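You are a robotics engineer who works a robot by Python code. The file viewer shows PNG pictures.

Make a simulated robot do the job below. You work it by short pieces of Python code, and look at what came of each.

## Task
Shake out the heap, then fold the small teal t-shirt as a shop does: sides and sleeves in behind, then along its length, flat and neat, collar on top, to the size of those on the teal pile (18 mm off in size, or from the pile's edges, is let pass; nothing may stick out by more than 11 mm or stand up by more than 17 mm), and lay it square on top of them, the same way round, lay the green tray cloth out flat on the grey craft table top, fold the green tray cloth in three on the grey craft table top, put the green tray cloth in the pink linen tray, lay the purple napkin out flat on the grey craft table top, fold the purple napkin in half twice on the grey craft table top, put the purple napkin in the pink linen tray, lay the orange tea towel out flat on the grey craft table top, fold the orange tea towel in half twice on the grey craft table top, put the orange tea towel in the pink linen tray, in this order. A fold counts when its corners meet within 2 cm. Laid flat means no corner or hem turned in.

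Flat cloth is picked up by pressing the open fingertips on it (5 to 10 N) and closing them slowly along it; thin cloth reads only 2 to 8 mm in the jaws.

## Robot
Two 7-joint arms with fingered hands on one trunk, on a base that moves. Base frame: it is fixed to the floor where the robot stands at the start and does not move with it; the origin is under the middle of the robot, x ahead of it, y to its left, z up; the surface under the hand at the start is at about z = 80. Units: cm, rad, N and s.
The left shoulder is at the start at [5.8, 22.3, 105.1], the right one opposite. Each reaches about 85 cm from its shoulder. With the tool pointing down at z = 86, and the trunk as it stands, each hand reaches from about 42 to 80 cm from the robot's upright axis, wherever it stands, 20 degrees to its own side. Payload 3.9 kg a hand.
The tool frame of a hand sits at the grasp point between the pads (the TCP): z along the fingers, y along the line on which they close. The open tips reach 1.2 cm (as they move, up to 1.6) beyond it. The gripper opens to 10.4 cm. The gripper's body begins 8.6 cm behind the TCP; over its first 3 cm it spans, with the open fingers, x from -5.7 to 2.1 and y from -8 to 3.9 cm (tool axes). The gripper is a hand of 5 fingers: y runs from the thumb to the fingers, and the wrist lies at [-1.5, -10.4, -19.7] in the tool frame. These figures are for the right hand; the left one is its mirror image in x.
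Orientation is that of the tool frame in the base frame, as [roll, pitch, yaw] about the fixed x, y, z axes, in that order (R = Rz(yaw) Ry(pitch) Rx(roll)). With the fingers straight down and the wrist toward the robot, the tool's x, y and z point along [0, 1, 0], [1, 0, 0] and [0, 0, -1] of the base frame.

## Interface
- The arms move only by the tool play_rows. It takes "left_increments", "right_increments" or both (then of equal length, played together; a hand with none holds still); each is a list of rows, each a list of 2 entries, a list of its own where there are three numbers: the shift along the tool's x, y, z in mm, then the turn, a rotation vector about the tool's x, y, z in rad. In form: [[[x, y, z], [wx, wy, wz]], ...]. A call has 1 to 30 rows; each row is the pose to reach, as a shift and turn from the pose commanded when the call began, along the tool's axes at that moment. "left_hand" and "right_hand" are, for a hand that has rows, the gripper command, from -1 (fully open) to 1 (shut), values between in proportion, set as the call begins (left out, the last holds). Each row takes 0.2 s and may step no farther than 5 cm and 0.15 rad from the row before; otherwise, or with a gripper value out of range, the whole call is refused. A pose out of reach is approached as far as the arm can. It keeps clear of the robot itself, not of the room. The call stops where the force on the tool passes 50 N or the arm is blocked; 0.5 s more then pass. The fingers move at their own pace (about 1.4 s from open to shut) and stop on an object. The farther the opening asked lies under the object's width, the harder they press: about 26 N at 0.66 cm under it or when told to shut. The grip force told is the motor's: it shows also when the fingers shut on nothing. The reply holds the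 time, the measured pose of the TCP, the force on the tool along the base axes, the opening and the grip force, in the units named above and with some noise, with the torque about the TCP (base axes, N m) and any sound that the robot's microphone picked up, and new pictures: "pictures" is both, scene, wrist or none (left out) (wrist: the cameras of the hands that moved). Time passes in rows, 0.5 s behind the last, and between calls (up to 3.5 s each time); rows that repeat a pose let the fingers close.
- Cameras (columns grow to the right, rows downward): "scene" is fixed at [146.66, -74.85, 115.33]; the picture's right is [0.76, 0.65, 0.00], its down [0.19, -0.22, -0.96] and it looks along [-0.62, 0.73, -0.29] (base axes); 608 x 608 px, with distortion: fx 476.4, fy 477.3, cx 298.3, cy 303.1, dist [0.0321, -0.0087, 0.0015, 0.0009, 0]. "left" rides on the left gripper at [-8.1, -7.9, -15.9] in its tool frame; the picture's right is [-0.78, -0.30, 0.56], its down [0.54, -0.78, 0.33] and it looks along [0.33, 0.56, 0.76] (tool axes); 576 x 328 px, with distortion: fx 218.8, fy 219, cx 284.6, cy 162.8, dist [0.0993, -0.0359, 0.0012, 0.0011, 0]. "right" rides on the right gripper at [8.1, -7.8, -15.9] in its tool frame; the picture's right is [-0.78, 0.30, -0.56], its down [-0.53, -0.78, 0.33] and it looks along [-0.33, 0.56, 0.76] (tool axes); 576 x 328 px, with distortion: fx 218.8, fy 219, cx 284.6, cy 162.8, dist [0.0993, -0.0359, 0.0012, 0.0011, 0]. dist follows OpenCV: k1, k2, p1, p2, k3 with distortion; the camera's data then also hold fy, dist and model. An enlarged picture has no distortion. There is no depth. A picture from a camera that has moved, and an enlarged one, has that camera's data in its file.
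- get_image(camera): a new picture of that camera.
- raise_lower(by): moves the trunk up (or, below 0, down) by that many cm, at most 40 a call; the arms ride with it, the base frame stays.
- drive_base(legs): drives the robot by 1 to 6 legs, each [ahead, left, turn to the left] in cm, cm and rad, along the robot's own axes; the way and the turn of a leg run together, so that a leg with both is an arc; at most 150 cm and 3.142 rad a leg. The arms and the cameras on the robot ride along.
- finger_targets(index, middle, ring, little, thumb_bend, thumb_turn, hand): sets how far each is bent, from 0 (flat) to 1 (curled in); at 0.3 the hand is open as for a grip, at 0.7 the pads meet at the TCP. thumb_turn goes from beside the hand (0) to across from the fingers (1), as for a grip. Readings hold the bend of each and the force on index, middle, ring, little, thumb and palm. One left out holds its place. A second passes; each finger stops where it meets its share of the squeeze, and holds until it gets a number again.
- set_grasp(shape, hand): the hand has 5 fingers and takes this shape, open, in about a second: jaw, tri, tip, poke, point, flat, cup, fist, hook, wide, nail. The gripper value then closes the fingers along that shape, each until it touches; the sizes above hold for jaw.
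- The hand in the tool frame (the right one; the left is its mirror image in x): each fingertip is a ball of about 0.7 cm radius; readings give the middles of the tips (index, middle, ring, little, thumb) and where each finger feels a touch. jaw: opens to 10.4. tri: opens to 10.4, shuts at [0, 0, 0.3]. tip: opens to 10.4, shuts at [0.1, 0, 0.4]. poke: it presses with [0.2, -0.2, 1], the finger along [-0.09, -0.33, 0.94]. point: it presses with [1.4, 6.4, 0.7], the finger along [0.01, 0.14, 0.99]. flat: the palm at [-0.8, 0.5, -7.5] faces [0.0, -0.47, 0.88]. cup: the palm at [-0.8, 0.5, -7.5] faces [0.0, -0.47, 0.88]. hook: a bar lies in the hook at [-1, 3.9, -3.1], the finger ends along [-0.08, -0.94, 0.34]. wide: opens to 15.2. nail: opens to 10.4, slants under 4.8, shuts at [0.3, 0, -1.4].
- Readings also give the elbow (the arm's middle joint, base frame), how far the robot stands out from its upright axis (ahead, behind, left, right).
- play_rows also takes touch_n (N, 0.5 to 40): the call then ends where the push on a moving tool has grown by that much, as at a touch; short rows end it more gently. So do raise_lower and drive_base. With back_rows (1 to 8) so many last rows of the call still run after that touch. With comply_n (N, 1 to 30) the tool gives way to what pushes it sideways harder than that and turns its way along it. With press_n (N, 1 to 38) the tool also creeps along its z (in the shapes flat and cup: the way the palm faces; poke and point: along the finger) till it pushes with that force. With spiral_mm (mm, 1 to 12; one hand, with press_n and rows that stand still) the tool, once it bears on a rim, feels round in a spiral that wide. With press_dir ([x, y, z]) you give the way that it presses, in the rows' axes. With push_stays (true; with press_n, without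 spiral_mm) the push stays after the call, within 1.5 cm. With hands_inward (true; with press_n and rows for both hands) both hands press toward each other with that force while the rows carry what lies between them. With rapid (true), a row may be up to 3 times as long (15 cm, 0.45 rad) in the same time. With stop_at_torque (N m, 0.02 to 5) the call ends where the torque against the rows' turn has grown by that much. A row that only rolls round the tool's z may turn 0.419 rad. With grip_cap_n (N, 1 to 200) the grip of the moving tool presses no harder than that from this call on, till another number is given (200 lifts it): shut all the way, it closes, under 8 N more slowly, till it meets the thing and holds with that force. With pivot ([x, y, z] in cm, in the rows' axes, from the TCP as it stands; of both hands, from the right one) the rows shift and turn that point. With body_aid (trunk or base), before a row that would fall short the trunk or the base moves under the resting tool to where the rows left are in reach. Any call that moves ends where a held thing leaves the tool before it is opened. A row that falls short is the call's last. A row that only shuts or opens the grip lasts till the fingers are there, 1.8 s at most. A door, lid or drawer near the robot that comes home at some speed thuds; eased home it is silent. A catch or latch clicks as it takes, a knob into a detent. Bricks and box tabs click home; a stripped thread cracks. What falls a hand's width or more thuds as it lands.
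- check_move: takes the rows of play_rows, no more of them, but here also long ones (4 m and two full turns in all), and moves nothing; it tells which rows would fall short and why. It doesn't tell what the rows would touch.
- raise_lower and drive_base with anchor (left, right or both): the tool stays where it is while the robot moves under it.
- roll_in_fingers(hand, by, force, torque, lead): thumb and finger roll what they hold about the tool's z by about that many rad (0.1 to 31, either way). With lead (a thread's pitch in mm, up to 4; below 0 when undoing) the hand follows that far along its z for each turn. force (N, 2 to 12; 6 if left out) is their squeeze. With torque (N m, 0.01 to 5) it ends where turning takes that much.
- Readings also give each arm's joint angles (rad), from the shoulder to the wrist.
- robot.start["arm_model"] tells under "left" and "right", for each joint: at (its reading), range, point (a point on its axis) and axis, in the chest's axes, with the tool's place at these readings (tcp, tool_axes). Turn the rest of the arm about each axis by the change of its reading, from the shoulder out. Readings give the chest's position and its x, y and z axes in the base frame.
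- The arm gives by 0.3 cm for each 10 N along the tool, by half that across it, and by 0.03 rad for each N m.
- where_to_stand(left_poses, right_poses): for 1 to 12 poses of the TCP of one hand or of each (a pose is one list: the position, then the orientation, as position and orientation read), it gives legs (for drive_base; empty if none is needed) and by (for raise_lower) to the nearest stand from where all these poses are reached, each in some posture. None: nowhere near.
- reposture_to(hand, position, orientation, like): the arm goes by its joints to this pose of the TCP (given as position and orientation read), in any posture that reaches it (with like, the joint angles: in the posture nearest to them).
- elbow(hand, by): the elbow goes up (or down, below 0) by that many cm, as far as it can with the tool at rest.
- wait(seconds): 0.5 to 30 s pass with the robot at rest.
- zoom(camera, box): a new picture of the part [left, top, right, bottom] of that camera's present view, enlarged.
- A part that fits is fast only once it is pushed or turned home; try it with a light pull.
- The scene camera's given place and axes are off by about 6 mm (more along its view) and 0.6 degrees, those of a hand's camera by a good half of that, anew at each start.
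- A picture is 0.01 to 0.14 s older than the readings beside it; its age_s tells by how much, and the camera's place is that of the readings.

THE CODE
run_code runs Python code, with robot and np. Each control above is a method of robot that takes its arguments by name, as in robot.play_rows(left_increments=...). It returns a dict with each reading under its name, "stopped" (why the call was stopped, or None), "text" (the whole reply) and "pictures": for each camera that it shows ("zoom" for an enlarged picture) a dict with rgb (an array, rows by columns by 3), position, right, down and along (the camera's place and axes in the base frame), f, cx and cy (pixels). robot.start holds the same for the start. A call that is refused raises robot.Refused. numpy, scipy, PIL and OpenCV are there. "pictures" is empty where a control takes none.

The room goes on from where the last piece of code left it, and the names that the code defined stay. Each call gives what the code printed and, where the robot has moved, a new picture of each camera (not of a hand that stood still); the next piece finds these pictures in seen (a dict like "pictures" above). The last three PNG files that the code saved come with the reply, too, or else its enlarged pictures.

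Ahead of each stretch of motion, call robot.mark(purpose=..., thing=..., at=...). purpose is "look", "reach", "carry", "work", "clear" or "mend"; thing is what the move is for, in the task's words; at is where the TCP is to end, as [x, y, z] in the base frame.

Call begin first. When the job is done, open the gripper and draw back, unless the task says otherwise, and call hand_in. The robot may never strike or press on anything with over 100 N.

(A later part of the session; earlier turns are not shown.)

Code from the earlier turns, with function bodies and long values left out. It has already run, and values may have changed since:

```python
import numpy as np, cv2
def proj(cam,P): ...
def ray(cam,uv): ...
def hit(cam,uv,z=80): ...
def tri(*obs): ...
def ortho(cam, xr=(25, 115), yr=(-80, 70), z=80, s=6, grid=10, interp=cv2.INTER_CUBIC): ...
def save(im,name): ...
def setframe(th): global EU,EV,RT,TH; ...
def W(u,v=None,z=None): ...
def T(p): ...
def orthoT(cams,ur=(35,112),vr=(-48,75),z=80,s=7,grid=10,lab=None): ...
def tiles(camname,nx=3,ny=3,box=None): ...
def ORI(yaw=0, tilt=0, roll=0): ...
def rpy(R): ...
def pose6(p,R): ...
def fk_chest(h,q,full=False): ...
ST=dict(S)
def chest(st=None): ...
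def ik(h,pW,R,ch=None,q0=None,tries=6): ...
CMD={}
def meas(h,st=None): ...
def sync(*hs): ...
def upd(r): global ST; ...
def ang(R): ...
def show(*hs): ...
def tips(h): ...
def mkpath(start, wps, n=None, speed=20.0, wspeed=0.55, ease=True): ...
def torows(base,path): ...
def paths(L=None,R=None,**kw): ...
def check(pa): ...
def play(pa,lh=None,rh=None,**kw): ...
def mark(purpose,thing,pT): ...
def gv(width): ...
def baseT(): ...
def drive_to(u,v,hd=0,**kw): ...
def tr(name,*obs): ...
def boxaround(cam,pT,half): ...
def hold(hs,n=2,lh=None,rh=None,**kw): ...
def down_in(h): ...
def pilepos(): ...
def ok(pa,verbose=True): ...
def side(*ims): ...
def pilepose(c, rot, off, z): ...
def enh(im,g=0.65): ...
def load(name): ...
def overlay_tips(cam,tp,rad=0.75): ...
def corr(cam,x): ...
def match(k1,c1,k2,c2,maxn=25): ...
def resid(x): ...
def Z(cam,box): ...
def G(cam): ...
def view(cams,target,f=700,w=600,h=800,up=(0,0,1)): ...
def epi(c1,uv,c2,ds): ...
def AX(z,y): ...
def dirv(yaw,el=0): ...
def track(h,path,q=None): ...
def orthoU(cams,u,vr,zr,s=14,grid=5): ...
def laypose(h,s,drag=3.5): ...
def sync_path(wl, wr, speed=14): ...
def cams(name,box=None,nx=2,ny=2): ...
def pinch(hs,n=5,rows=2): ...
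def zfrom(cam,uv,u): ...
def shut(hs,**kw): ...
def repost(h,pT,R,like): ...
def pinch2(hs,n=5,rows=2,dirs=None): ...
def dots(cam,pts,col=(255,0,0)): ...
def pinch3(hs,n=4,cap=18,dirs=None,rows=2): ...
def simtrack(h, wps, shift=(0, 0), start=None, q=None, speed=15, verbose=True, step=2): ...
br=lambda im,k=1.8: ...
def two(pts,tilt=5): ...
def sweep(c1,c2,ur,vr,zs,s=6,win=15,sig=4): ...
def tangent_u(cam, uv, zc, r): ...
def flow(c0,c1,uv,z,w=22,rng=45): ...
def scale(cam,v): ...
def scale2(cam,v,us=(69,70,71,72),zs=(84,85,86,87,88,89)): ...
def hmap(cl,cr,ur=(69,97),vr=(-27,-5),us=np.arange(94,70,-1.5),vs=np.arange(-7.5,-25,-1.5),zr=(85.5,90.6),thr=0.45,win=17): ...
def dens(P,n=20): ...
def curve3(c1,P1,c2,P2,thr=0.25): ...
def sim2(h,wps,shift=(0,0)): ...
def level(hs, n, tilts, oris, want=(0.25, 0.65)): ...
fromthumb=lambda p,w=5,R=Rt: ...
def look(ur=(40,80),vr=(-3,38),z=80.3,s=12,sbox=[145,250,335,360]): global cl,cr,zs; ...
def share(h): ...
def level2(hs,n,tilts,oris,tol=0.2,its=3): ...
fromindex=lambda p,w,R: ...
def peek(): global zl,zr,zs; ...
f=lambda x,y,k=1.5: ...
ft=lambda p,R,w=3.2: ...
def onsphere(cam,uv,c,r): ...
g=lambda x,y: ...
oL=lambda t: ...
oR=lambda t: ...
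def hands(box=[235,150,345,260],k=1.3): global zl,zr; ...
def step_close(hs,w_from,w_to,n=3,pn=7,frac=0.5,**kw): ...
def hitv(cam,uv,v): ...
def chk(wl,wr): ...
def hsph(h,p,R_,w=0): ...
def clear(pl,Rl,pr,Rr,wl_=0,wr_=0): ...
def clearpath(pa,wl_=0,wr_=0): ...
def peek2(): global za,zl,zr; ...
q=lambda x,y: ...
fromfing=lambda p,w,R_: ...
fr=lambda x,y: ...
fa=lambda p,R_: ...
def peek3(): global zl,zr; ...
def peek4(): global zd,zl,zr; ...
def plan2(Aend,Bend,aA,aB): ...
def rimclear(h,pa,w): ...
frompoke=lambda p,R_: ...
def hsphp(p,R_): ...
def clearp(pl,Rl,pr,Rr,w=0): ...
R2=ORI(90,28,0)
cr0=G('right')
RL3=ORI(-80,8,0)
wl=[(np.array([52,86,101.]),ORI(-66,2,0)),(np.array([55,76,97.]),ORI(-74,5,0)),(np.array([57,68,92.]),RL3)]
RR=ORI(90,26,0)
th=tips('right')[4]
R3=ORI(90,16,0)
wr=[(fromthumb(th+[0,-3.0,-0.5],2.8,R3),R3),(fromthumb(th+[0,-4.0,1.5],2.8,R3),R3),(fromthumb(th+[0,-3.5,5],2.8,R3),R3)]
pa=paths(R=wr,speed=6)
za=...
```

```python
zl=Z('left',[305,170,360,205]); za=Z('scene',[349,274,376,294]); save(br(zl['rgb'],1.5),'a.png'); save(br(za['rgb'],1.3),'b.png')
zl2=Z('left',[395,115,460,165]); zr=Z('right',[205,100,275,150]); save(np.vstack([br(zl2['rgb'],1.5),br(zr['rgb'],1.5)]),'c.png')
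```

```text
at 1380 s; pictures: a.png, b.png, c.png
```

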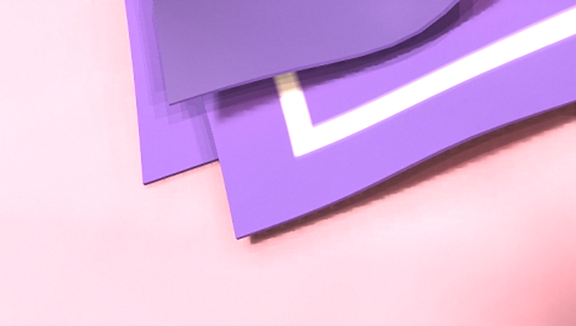

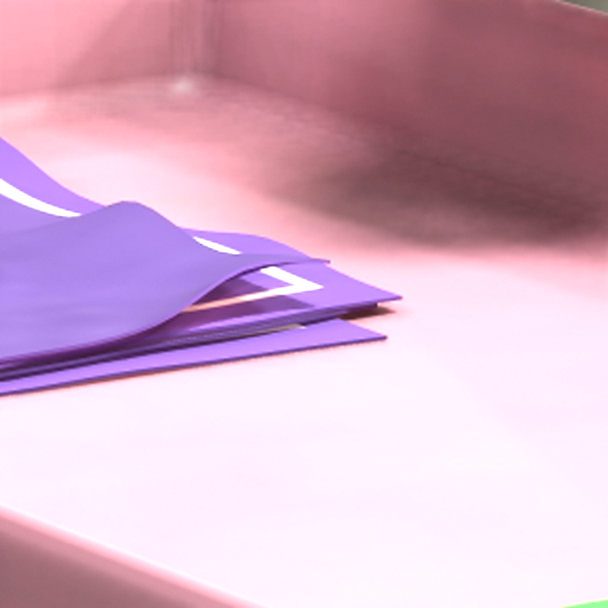

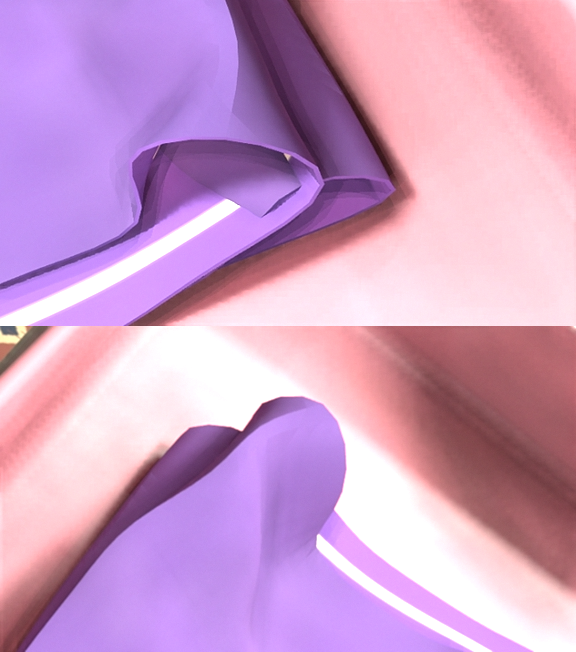

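```python
ims=[Z('scene',[357,281,371,292]) for _ in range(3)]
za2=ims[0]; im=np.mean([i['rgb'].astype(float) for i in ims],0); save(np.clip(255*(im/255)**0.8,0,255).astype(np.uint8),'b.png')
ims=[Z('left',[312,176,340,200]) for _ in range(3)]; zl3=ims[0]; im=np.mean([i['rgb'].astype(float) for i in ims],0); save(cv2.resize(br(im,1.25),None,fx=1.6,fy=1.6),'a.png')
c1=tr('L1',(zl,(144,184)),(za,(387,337)))
c3=tr('L3',(zl,(237,238)),(za,(402,297)))
c4=tr('L4',(zl,(170,104)),(za,(330,261)))
print([zfrom(za,(378,305),u).round(2) for u in (57.0,57.3,57.6)])
```

```text
L1 [58.82 60.62 80.58] [0.13 0.13]
L3 [57.39 62.2  80.82] [0.14 0.14]
L4 [57.58 60.23 81.82] [0.13 0.13]
[array([57.  , 62.14, 80.57]), array([57.3 , 61.88, 80.67]), array([57.6 , 61.62, 80.77])]
at 1380 s; pictures: b.png, a.png
```

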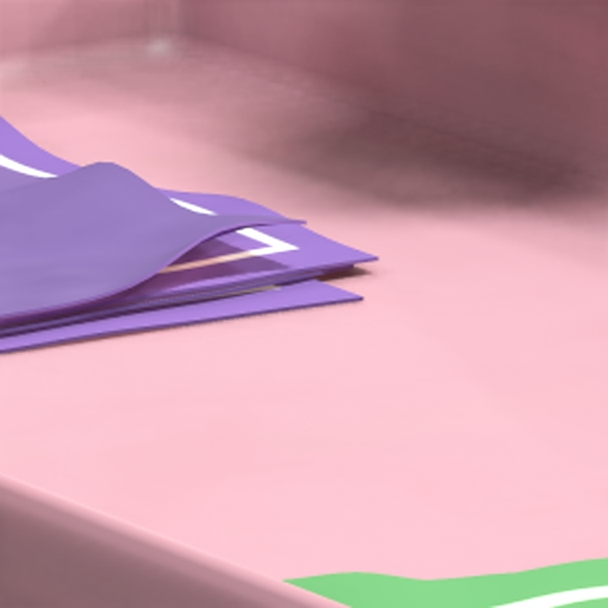

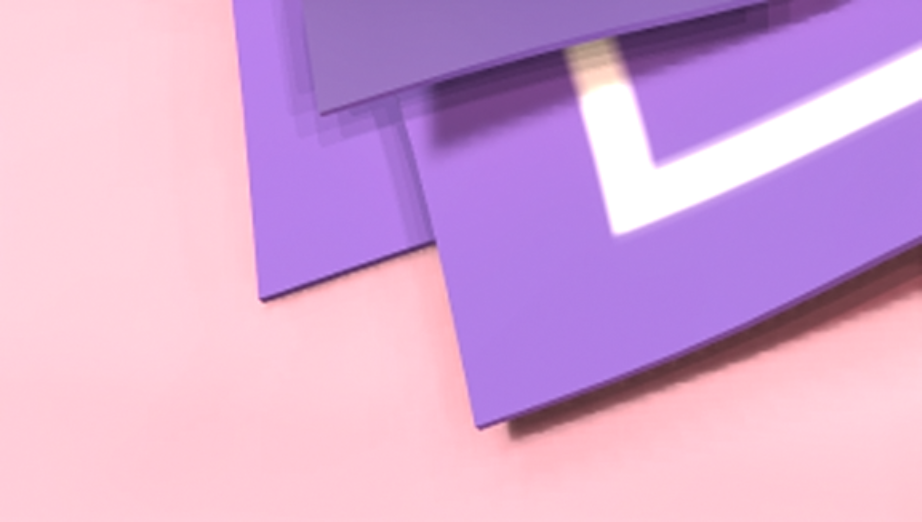

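```python
RF=ORI(-92,25,0); RR=ORI(90,19,0)
wl=[(fromthumb((55.5,64,85.5),2.4,ORI(-88,20,0)),ORI(-88,20,0)),(fromthumb((55.2,61.6,82.6),2.4,RF),RF)]
wr=[(fromthumb((55,43.6,85.5),3,RR),RR),(fromthumb((56,43.9,82.3),3,RR),RR)]
pa=sync_path(wl,wr,speed=10)
print(rimclear('left',pa,2.4),rimclear('right',pa,3),rimclear('left',{'left':[(W(fromthumb((55.2,61.6,81.5),2.4,RF)),RF)]},2.4))
if ok(pa) and clearpath(pa,2.4,3)>1.5 and rimclear('right',pa,3)>0.6:
    mark('mend','purple napkin',wl[-1][0])
    r=play(pa); show(); print(tips('left')[4].round(2),tips('right')[4].round(2))
    zl=Z('left',[265,190,365,270]); zr=Z('right',[200,150,340,280]); za=Z('scene',[305,245,385,305])
    save(np.vstack([br(zl['rgb'],1.5),br(zr['rgb'],1.5)]),'a.png'); save(br(za['rgb'],1.4),'b.png')
```

```text
3.0 1.3 2.5
OK
clearance (6.4, 6, 5) row 6 of 7
L T [55.11 59.77 83.97] ytr [-92.1  25.1   0.1] F [ 0.5 -0.2  0.1] w 2.37 gf 0.1 ff [0.0, 0.0, 0.0, 0.1, 0.0, 0.0] q [ 1.35  1.01 -1.25  1.77  2.32 -0.99 -1.19]
R T [56.05 45.8  83.31] ytr [90.  18.9  0.1] F [0.  0.5 0.6] w 2.99 gf 0.1 ff [0.0, 0.0, 0.0, 0.0, 0.0, 0.0] q [ 1.61  0.73 -1.54  1.78  2.11 -0.73 -0.83]
  t 1382.0 stopped None
[55.15 61.48 82.86] [56.06 43.82 82.3 ]
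at 1382 s; pictures: scene, right, left, a.png, b.png
```

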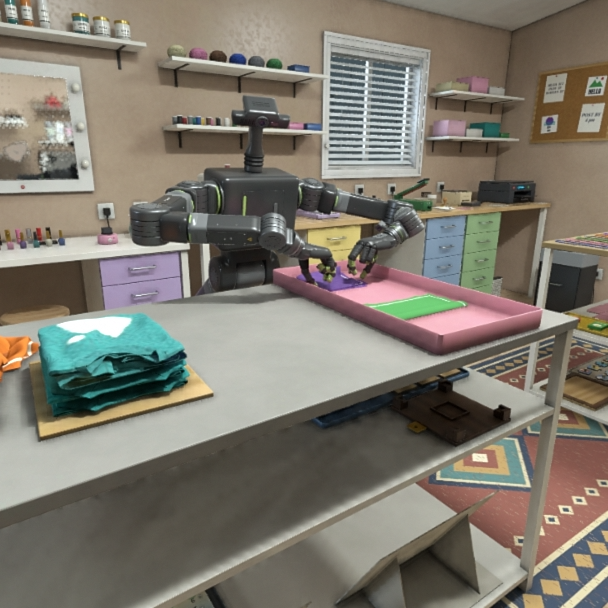

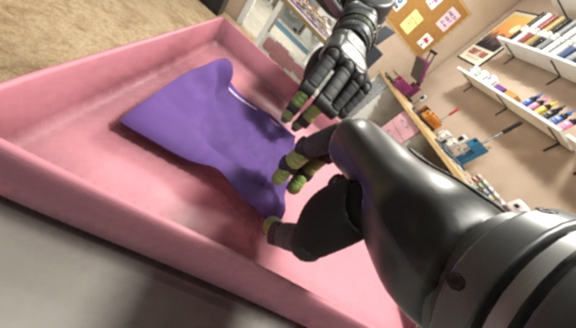

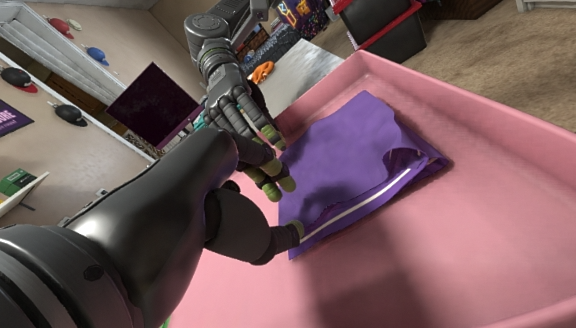

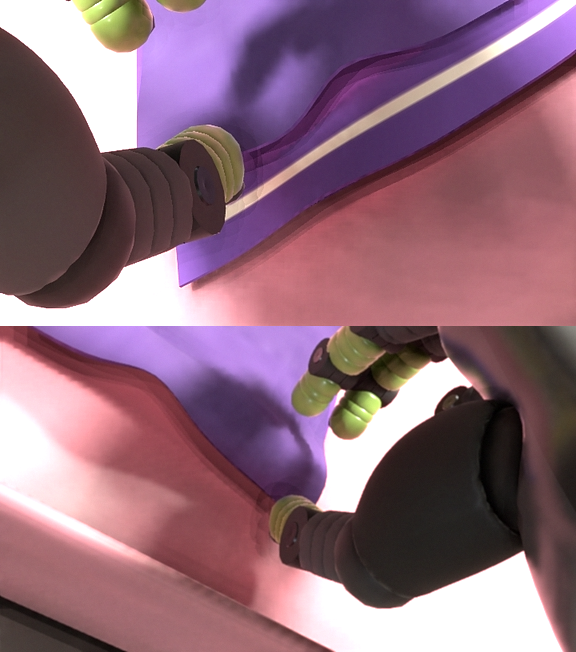

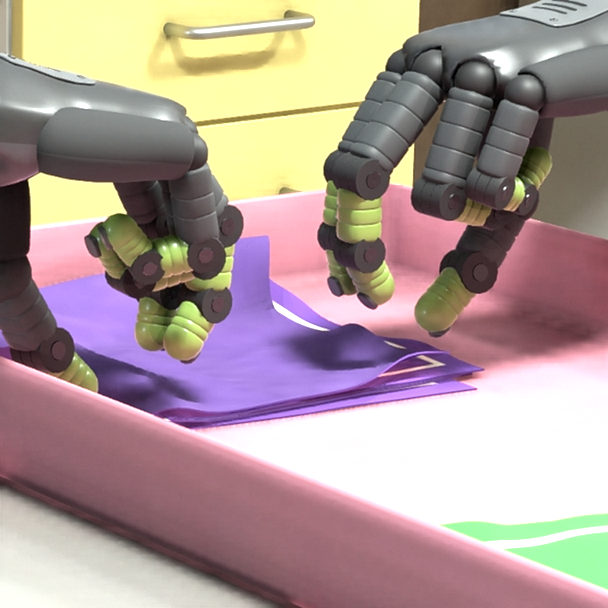

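```python
print([T(hit(zr,uv,81.3)).round(1) for uv in ((268,165),(230,135),(320,172))])
p=T(CMD['left'][0])
r=play(paths(L=[(p+[0,0.0,-1.9],RF)],speed=2.5),touch_n=1.5); print(tips('left')[4].round(2))
r=hold(['left'],2,press_n=3,press_dir=down_in('left'),push_stays=True); print(tips('left')[4].round(2))
mark('mend','purple napkin',fromthumb((56,46.2,81.8),3,RR))
r=play(paths(R=[(fromthumb((56,44.3,81.8),3,RR),RR),(fromthumb((55.8,46.1,81.8),3,RR),RR)],speed=2.5),touch_n=2); show(); print(tips('right')[4].round(2))
zl=Z('left',[265,190,365,270]); zr=Z('right',[200,150,340,280]); za=Z('scene',[305,245,385,305]); za2=Z('scene',[349,274,376,294])
save(np.vstack([br(zl['rgb'],1.5),br(zr['rgb'],1.5)]),'a.png'); save(br(za['rgb'],1.4),'b.png'); save(br(za2['rgb'],1.3),'c.png')
```

```text
[array([55.3, 45.3, 81.3]), array([53.6, 45.6, 81.3]), array([57.5, 46.2, 81.3])]
  STOPPED: stopped in row 5 (left hand): the force on the tool changed by as much as was asked; the commanded pose now lies on the row's line, as far along as the tool got
[55.22 61.64 81.6 ]
[55.16 61.57 81.41]
L T [55.14 59.98 82.53] ytr [-92.   25.    0.1] F [0.7 0.  3.9] w 2.46 gf 0.1 ff [0.0, 0.0, 0.0, 0.1, 0.0, 0.1] q [ 1.32  1.01 -1.24  1.75  2.31 -0.99 -1.22]
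R T [55.52 47.93 82.94] ytr [90.  18.8  0.1] F [-0.   1.6 -0.3] w 2.99 gf 0.1 ff [0.0, 0.0, 0.0, 0.0, 0.0, 0.0] q [ 1.61  0.68 -1.56  1.78  2.07 -0.7  -0.78]
  t 1385.9 stopped None
[55.53 45.95 81.93]
at 1386 s; pictures: scene, right, left, a.png, b.png, c.png
```

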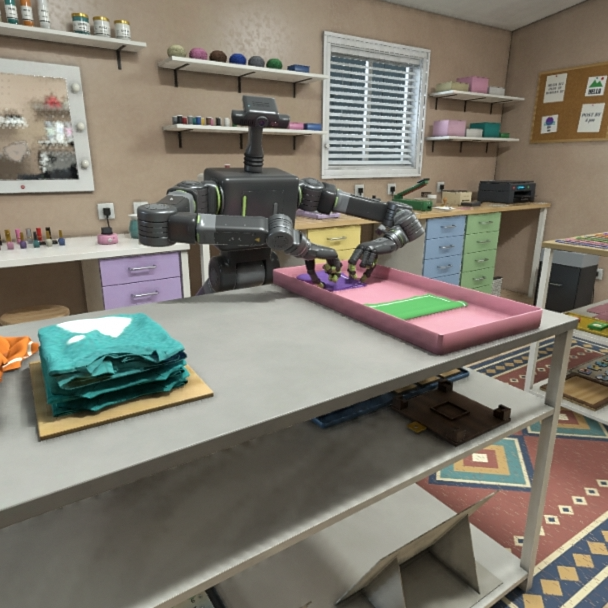

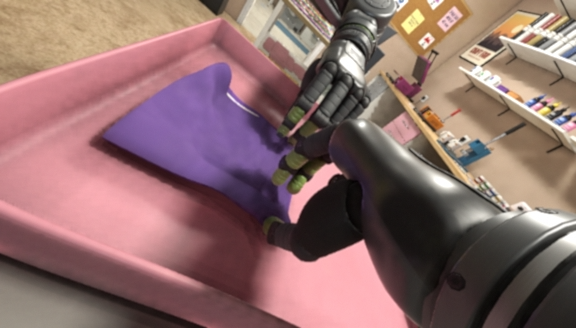

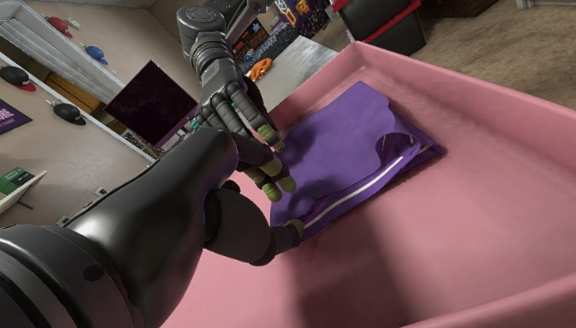

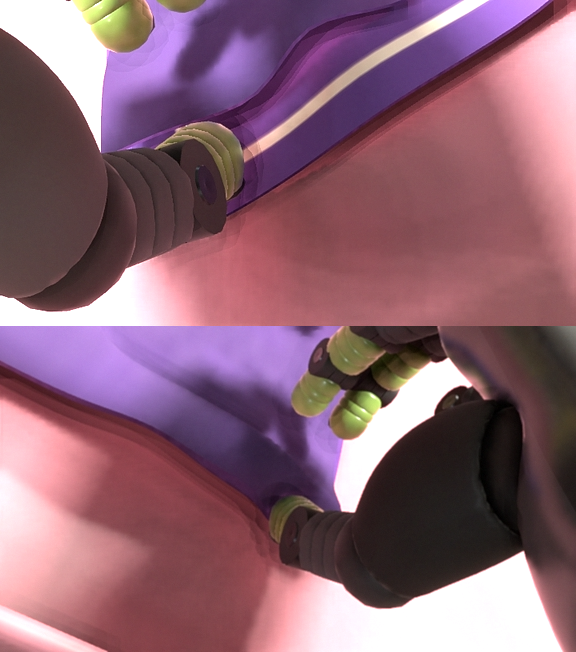

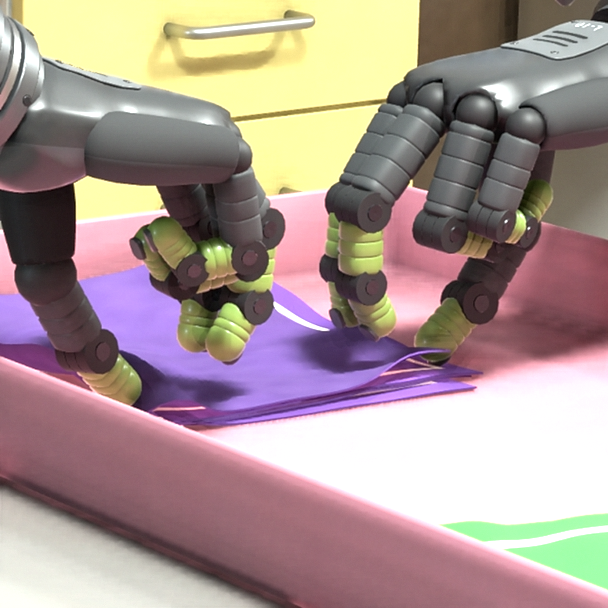

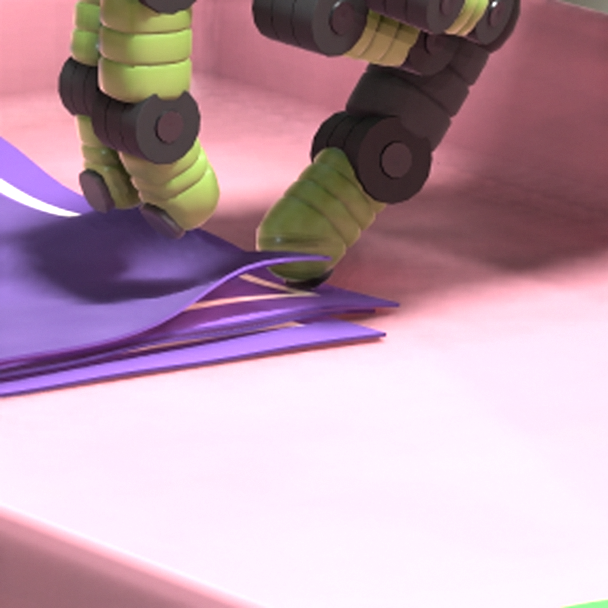

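```python
p=T(CMD['right'][0])
r=play(paths(R=[(p+[0.3,-0.15,-1.0],RR)],speed=2),touch_n=1.0); print(tips('right')[4].round(2))
p=T(CMD['right'][0])
r=play(paths(R=[(p+[-0.1,1.3,0],RR)],n=6),press_n=1.5,press_dir=down_in('right')); show(); print(tips('right')[4].round(2))
zl=Z('left',[265,190,365,270]); zr=Z('right',[200,150,340,280]); za=Z('scene',[305,245,385,305]); za2=Z('scene',[349,274,376,294])
save(np.vstack([br(zl['rgb'],1.5),br(zr['rgb'],1.5)]),'a.png'); save(br(za['rgb'],1.4),'b.png'); save(br(za2['rgb'],1.3),'c.png')
```

```text
STOPPED: stopped in row 4 (right hand): the force on the tool changed by as much as was asked; the commanded pose now lies on the row's line, as far along as the tool got
[55.83 45.99 81.43]
L T [55.02 59.86 82.68] ytr [-92.   25.    0.1] F [-0.5 -0.8  4.3] w 2.39 gf 0.2 ff [0.0, 0.0, 0.0, 0.0, 0.0, 0.1] q [ 1.32  1.01 -1.24  1.75  2.31 -0.99 -1.21]
R T [55.87 49.26 82.45] ytr [90.  18.8  0.1] F [ 0.7 -0.8  2.8] w 2.9 gf 0.0 ff [0.1, 0.0, 0.1, 0.0, 0.0, 0.0] q [ 1.6   0.64 -1.56  1.76  2.04 -0.68 -0.76]
  t 1388.9 stopped None
[55.74 47.24 81.52]
at 1389 s; pictures: scene, right, a.png, b.png, c.png
```

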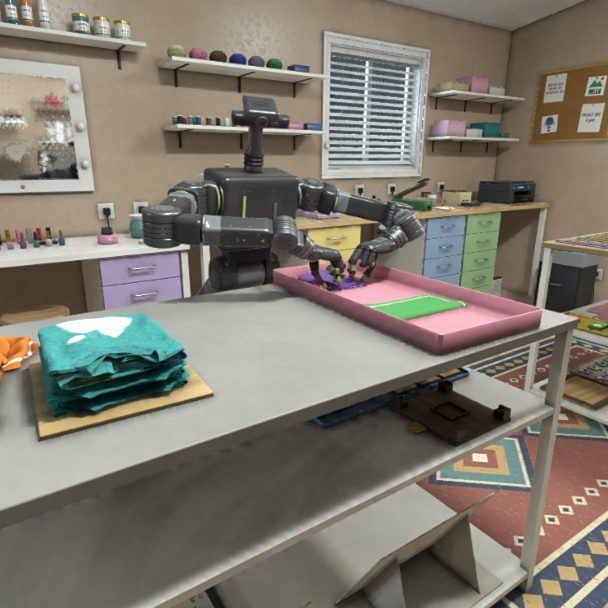

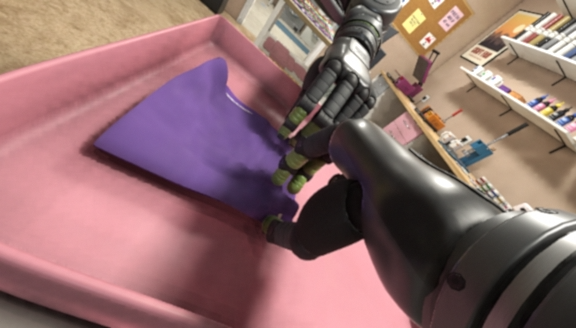

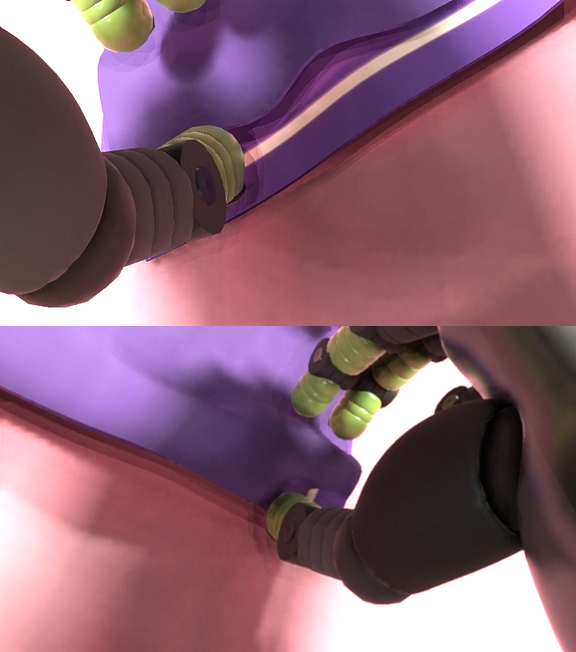

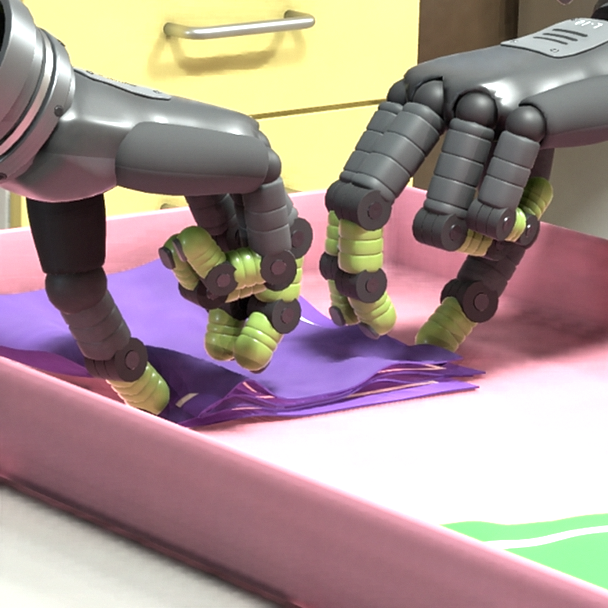

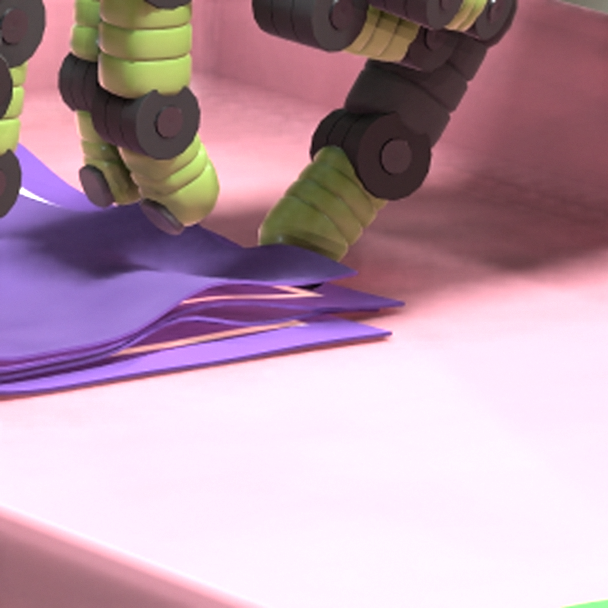

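```python
sync(); p=T(CMD['right'][0]); pl=T(CMD['left'][0])
mark('clear','purple napkin',p+[-2,-1,5])
r=play(paths(R=[(p+[0,0,1.5],RR),(p+[-2,-1,5.5],ORI(80,17,0))],speed=6))
za0=Z('scene',[349,274,376,294])
r=play(paths(L=[(pl+[0,0.3,1.2],RF),(pl+[2.0,1.5,3.0],RF)],speed=5)); show()
zl=Z('left',[285,195,355,255]); za=Z('scene',[349,274,376,294]); zb=Z('scene',[305,245,385,305])
save(br(zl['rgb'],1.5),'a.png'); save(side(br(za0['rgb'],1.3),br(za['rgb'],1.3)),'b.png'); save(br(zb['rgb'],1.3),'c.png')
```

```text
L T [57.2  61.5  85.46] ytr [-92.1  25.1   0.1] F [0.2 0.2 0.8] w 2.52 gf 0.1 ff [0.0, 0.0, 0.0, 0.1, 0.0, 0.0] q [ 1.37  0.99 -1.2   1.67  2.34 -1.09 -1.2 ]
R T [53.84 48.16 87.85] ytr [80.1 17.5 -0.1] F [ 0.1 -0.4  0. ] w 2.92 gf 0.1 ff [0.0, 0.0, 0.1, 0.0, 0.0, 0.0] q [ 1.84  0.73 -1.69  1.98  1.83 -0.56 -0.27]
  t 1392.7 stopped None
at 1393 s; pictures: scene, right, left, a.png, b.png, c.png
```

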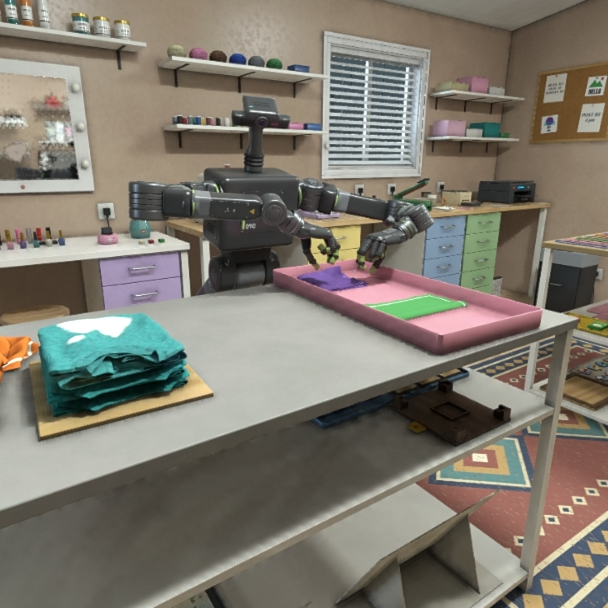

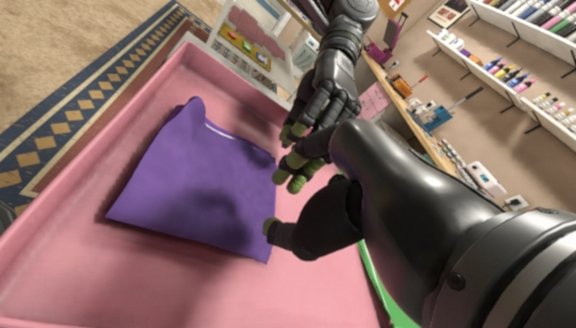

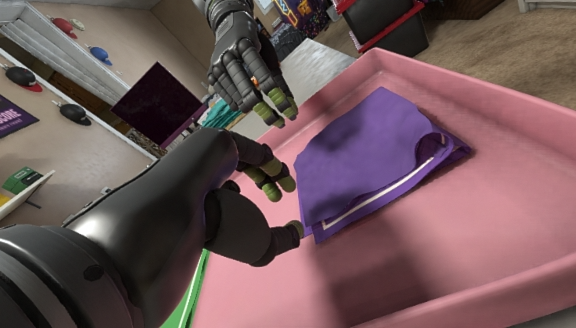

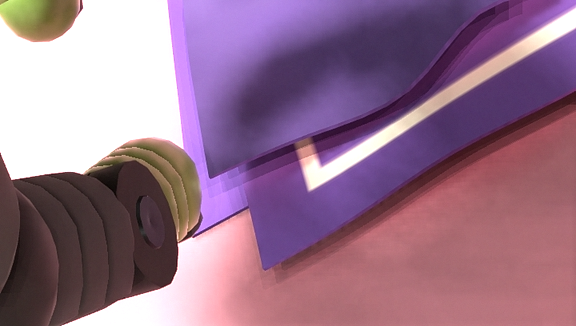

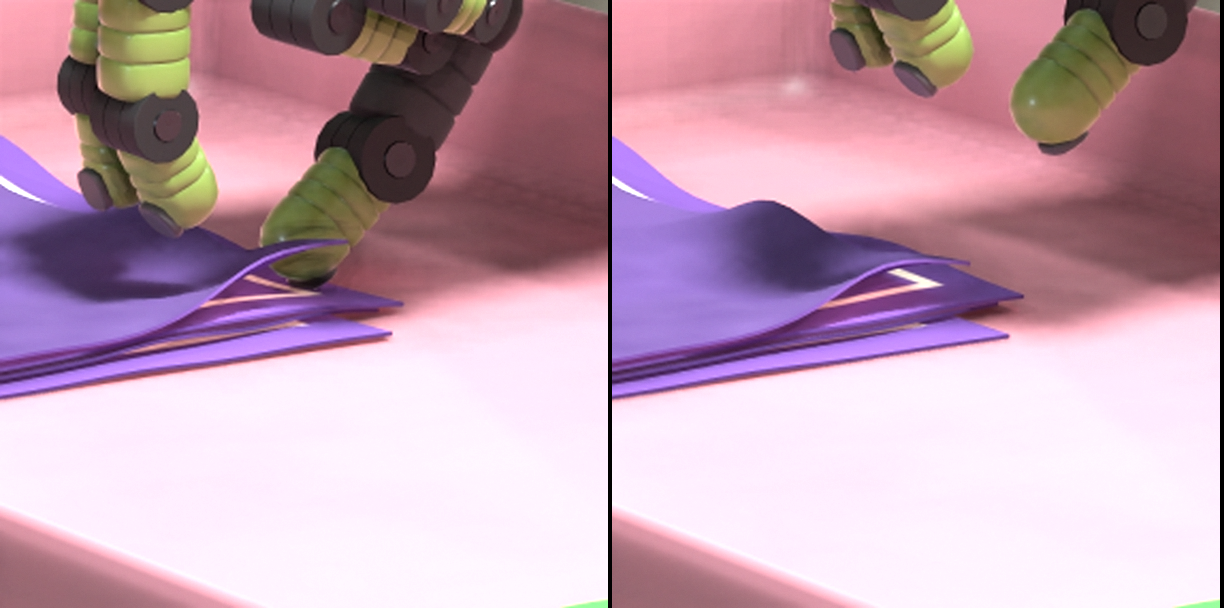

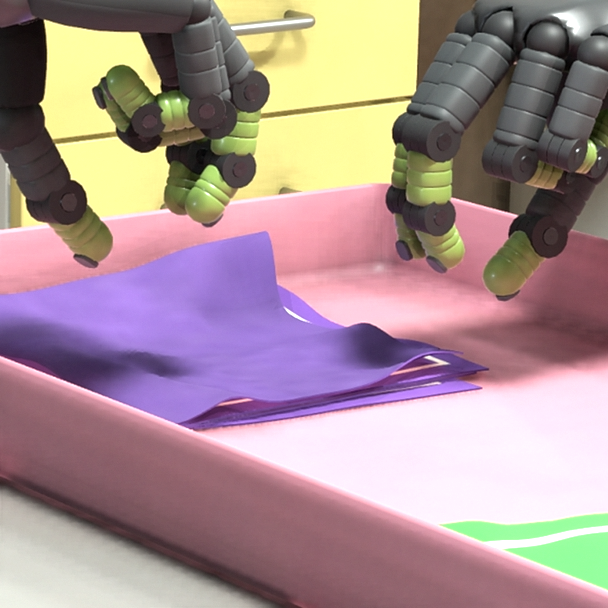

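```python
c1=tr('L1',(zl,(192,236)),(za,(397,336)))
c3=tr('L3',(zl,(265,269)),(za,(412,296)))
c4=tr('L4',(zl,(211,178)),(za,(358,262)))
c2=zfrom(za,(388,304),57.15); print(c2)
cs=[c1,c2,c3,c4]
print(np.round([[np.linalg.norm((a-b)[:2]) for a in cs] for b in cs],2)); print(np.round([[np.linalg.norm((a-b)) for a in cs] for b in cs],2))
```

```text
L1 [58.8  60.88 80.57] [0.14 0.14]
L3 [57.34 62.49 80.81] [0.14 0.14]
L4 [57.54 60.96 81.71] [0.13 0.13]
[57.15 62.26 80.6 ]
[[0.   2.15 2.18 1.26]
 [2.15 0.   0.3  1.35]
 [2.18 0.3  0.   1.54]
 [1.26 1.35 1.54 0.  ]]
[[0.   2.15 2.19 1.7 ]
 [2.15 0.   0.36 1.75]
 [2.19 0.36 0.   1.79]
 [1.7  1.75 1.79 0.  ]]
at 1393 s; pictures: none, as the robot has not moved
```

```python
mark('mend','purple napkin',(52.3,61.7,82))
r=upd(robot.set_grasp(shape='poke',hand='right')); sync('right')
RP=ORI(20,20,0)
wr=[(frompoke((52,55,88.5),ORI(50,18,0)),ORI(50,18,0)),(frompoke((52.2,61.2,86),ORI(24,20,0)),ORI(24,20,0)),(frompoke((52.3,61.8,82.6),RP),RP)]
wl=[(fromthumb((58,62.5,84.2),2.5,RF),RF),(fromthumb((58.4,61,83.6),2.5,RF),RF),(fromthumb((58.45,60.3,82.7),2.5,RF),RF)]
pa=sync_path(wl,wr,speed=12)
cp=min(clearp(T(a[0]),a[1],T(b[0]),b[1],2.5) for a,b in zip(pa['left'],pa['right']))
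S,r_=hsphp(frompoke((52.3,61.8,81.3),RP),RP); print('near rim',(np.hypot(S[:,0]-40.3,np.maximum(S[:,2]-84.4,0))-r_).min().round(1),'left rim',(np.hypot(S[:,1]-70.2,np.maximum(S[:,2]-84.4,0))-r_).min().round(1))
print(cp,sim2('right',wr))
if ok(pa) and cp[0]>1.0:
    r=play(pa); show(); print(tips('right')[0].round(2),tips('left')[4].round(2),T(ST['right_elbow']).round(1))
    zl=Z('left',[265,150,405,270]); za=Z('scene',[335,255,385,300]); save(br(zl['rgb'],1.5),'a.png'); save(br(za['rgb'],1.3),'b.png')
```

```text
near rim 4.0 left rim 7.1
(0.7, 9, 5) (np.float64(0.0), array([ 1.62,  0.02, -1.73,  1.99,  0.41, -1.6 , -0.1 ]), array([ 1.89,  0.71, -1.56,  2.19,  1.7 , -0.51,  1.64]), array([ 1.62,  0.02, -1.68,  1.99,  0.41, -1.6 ,  1.64]), array([48., 26., 99.]))
OK
at 1394 s; pictures: scene, right
```

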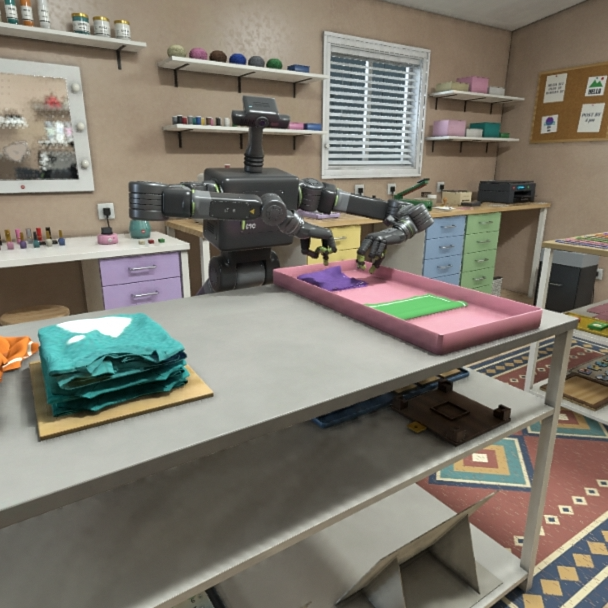

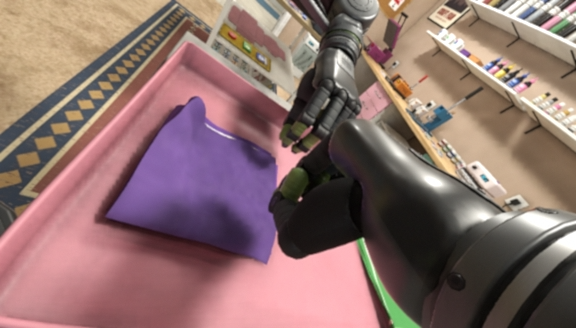

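```python
RP=ORI(12,26,0); RF=ORI(-98,25,0)
wr=[(frompoke((50,54,88.5),ORI(42,22,0)),ORI(42,22,0)),(frompoke((51,61,86),ORI(16,26,0)),ORI(16,26,0)),(frompoke((52.3,61.8,82.6),RP),RP)]
wl=[(fromthumb((58.3,62.5,84.2),2.5,RF),RF),(fromthumb((58.5,61,83.6),2.5,RF),RF),(fromthumb((58.45,60.3,82.7),2.5,RF),RF)]
pa=sync_path(wl,wr,speed=12)
cp=min(clearp(T(a[0]),a[1],T(b[0]),b[1],2.5) for a,b in zip(pa['left'],pa['right']))
S,r_=hsphp(frompoke((52.3,61.8,81.3),RP),RP); print('near rim',(np.hypot(S[:,0]-40.3,np.maximum(S[:,2]-84.4,0))-r_).min().round(1))
print(cp,clearp(fromthumb((58,61.3,81.5),2.5,RF),RF,frompoke((52.3,61.8,81.3),RP),RP,2.5),sim2('right',wr))
if ok(pa) and cp[0]>1.0:
    r=play(pa); show(); print(tips('right')[0].round(2),tips('left')[4].round(2),T(ST['right_elbow']).round(1))
    zl=Z('left',[265,150,405,270]); za=Z('scene',[335,255,385,300]); save(br(zl['rgb'],1.5),'a.png'); save(br(za['rgb'],1.3),'b.png')
```

```text
near rim 2.6
(1.8, 5, 6) (1.4, 5, 6) (np.float64(0.0), array([ 1.52, -0.05, -1.73,  1.97,  0.23, -1.81, -0.09]), array([ 1.87,  0.74, -1.51,  2.33,  1.69, -0.5 ,  1.68]), array([ 1.52, -0.05, -1.68,  1.97,  0.23, -1.8 ,  1.68]), array([47., 28., 96.]))
OK
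L T [58.22 58.75 83.61] ytr [-98.   24.9  -0.2] F [-0.1  0.5 -0.5] w 2.51 gf 0.2 ff [0.0, 0.0, 0.0, 0.0, 0.1, 0.0] q [ 1.38  0.86 -1.24  1.55  2.34 -1.15 -1.28]
R T [52.32 61.5  82.85] ytr [12.5 25.8 -0.4] F [ 0.8  0.5 -0.1] w 0.0 gf 0.0 ff [0.0, 0.0, 0.0, 0.1, 0.0, 0.0] q [ 1.5  -0.05 -1.66  1.98  0.22 -1.82  1.65]
  t 1397.3 stopped None
[52.46 61.73 82.65] [58.46 60.47 82.52] [46.7 28.1 95.6]
at 1397 s; pictures: scene, right, left, a.png, b.png
```

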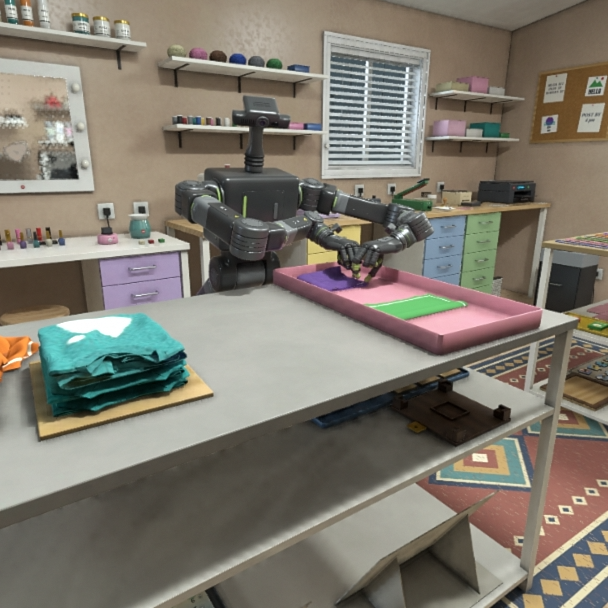

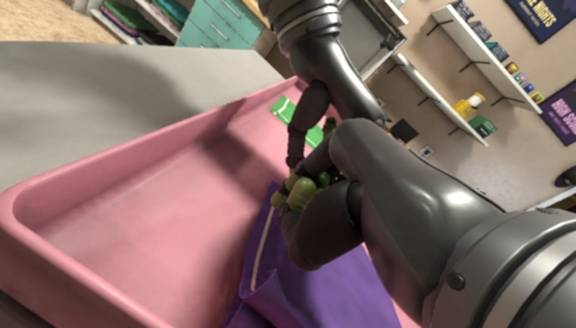

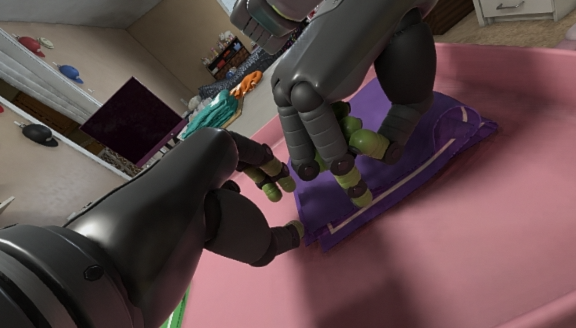

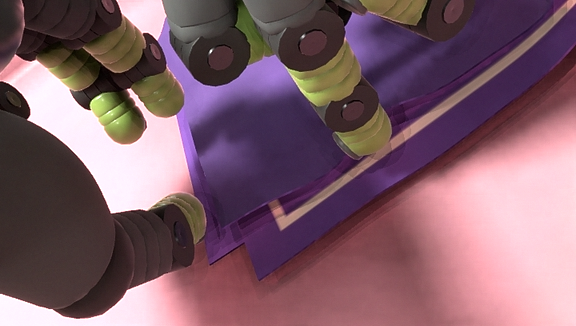

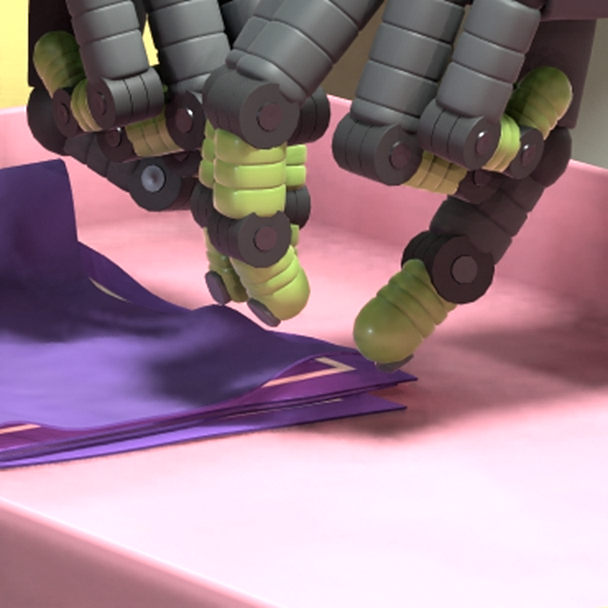

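```python
print([T(hit(zl,uv,80.9)).round(2) for uv in ((380,207),(430,168),(258,281))],T(hit(zl,(209,264),80.55)).round(2))
p=T(CMD['right'][0])
r=play(paths(R=[(p+[0,0.1,-2.0],RP)],speed=2.5),touch_n=1.5); print(tips('right')[0].round(2))
r=hold(['right'],2,press_n=3.5,press_dir=down_in('right'),push_stays=True); print(tips('right')[0].round(2))
mark('mend','purple napkin',fromthumb((58,61.3,81.5),2.5,RF))
p=T(CMD['left'][0])
r=play(paths(L=[(p+[-0.05,-0.25,-1.6],RF)],speed=2),touch_n=1.2); print(tips('left')[4].round(2))
p=T(CMD['left'][0])
r=play(paths(L=[(p+[-0.5,1.15,0],RF)],n=6),press_n=2,press_dir=down_in('left')); print(tips('left')[4].round(2)); show()
zl=Z('left',[265,150,405,270]); za=Z('scene',[349,274,376,294]); save(br(zl['rgb'],1.5),'a.png'); save(br(za['rgb'],1.3),'b.png')
```

```text
[array([53.24, 62.57, 80.9 ]), array([51.6, 62.4, 80.9]), array([57.22, 62.44, 80.9 ])] [58.73 60.67 80.55]
  STOPPED: stopped in row 5 (right hand): the force on the tool changed by as much as was asked; the commanded pose now lies on the row's line, as far along as the tool got
[52.38 61.81 81.26]
[52.39 61.82 81.23]
  STOPPED: stopped in row 5 (left hand): the force on the tool changed by as much as was asked; the commanded pose now lies on the row's line, as far along as the tool got
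[58.39 60.14 81.48]
[57.93 61.21 81.57]
L T [57.69 59.63 82.65] ytr [-98.4  24.8  -0.1] F [ 0.2 -0.1  1.9] w 2.45 gf 0.1 ff [0.1, 0.0, 0.1, 0.0, 0.1, 0.0] q [ 1.35  0.88 -1.22  1.56  2.33 -1.16 -1.3 ]
R T [52.23 61.49 81.59] ytr [12.3 26.2 -0.2] F [ 0.9 -0.3  2.2] w 0.0 gf 0.1 ff [0.1, 0.1, 0.0, 0.0, 0.0, 0.1] q [ 1.39 -0.05 -1.62  1.96  0.11 -1.82  1.58]
  t 1402.7 stopped None
at 1403 s; pictures: scene, right, left, a.png, b.png
```

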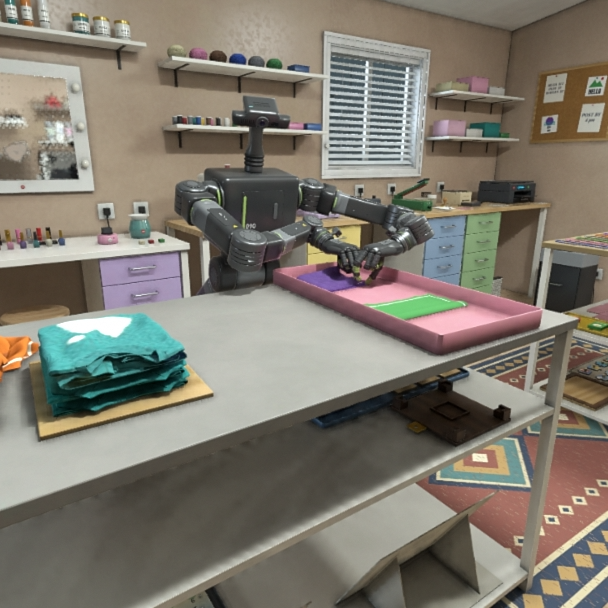

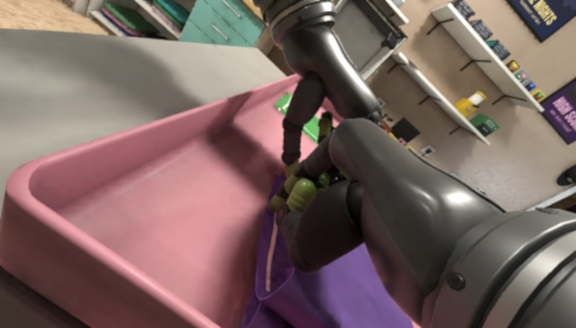

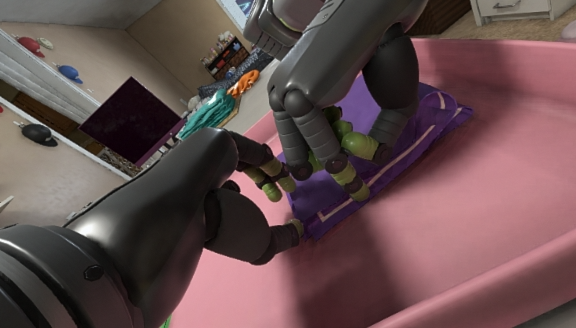

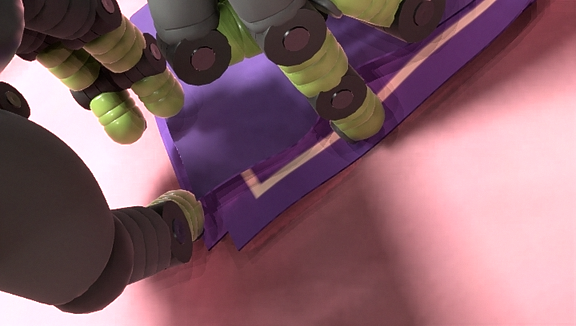

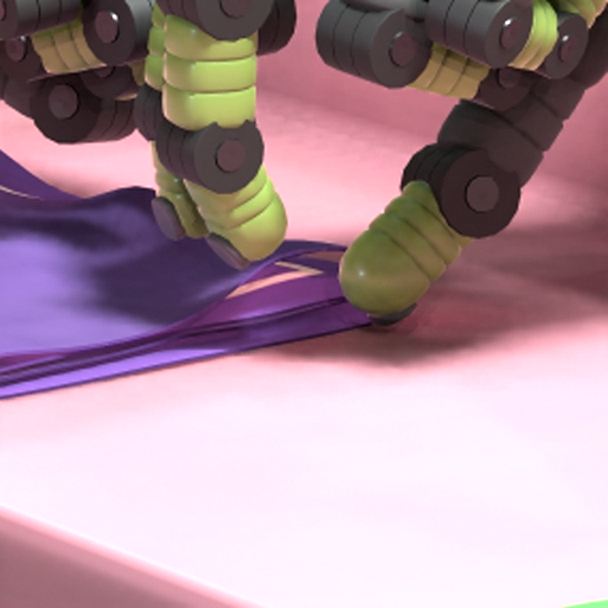

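```python
sync(); p=T(CMD['right'][0]); pl=T(CMD['left'][0])
mark('clear','purple napkin',pl+[1.5,2,4])
pa=sync_path([(pl+[0.2,0.1,1.2],RF),(pl+[1.0,1.2,3.0],RF),(pl+[1.5,2,4],RF)],[(p,RP),(p+[-0.5,-0.3,3],RP),(p+[-2,-8,10],ORI(20,20,0))],speed=9)
print(min(clearp(T(a[0]),a[1],T(b[0]),b[1],2.5) for a,b in zip(pa['left'],pa['right'])))
r=play(pa); show()
zl=Z('left',[290,195,360,255]); za=Z('scene',[349,274,376,294]); zb=Z('scene',[295,245,385,305])
save(br(zl['rgb'],1.5),'a.png'); save(br(za['rgb'],1.3),'b.png'); save(br(zb['rgb'],1.3),'c.png')
```

```text
(1.3, 3, 6)
L T [59.14 61.73 86.38] ytr [-97.7  25.    0.3] F [ 0.1 -0.4  0.3] w 2.54 gf 0.1 ff [0.0, 0.0, 0.0, 0.0, 0.0, 0.1] q [ 1.41  0.89 -1.18  1.5   2.36 -1.25 -1.27]
R T [50.22 53.58 91.46] ytr [19.9 19.9  0. ] F [-1.  -0.5 -0.9] w 0.0 gf 0.1 ff [0.0, 0.0, 0.1, 0.0, 0.1, 0.0] q [ 1.68  0.22 -1.42  2.3   0.59 -1.78  1.52]
  t 1405.1 stopped None
at 1405 s; pictures: scene, right, left, a.png, b.png, c.png
```

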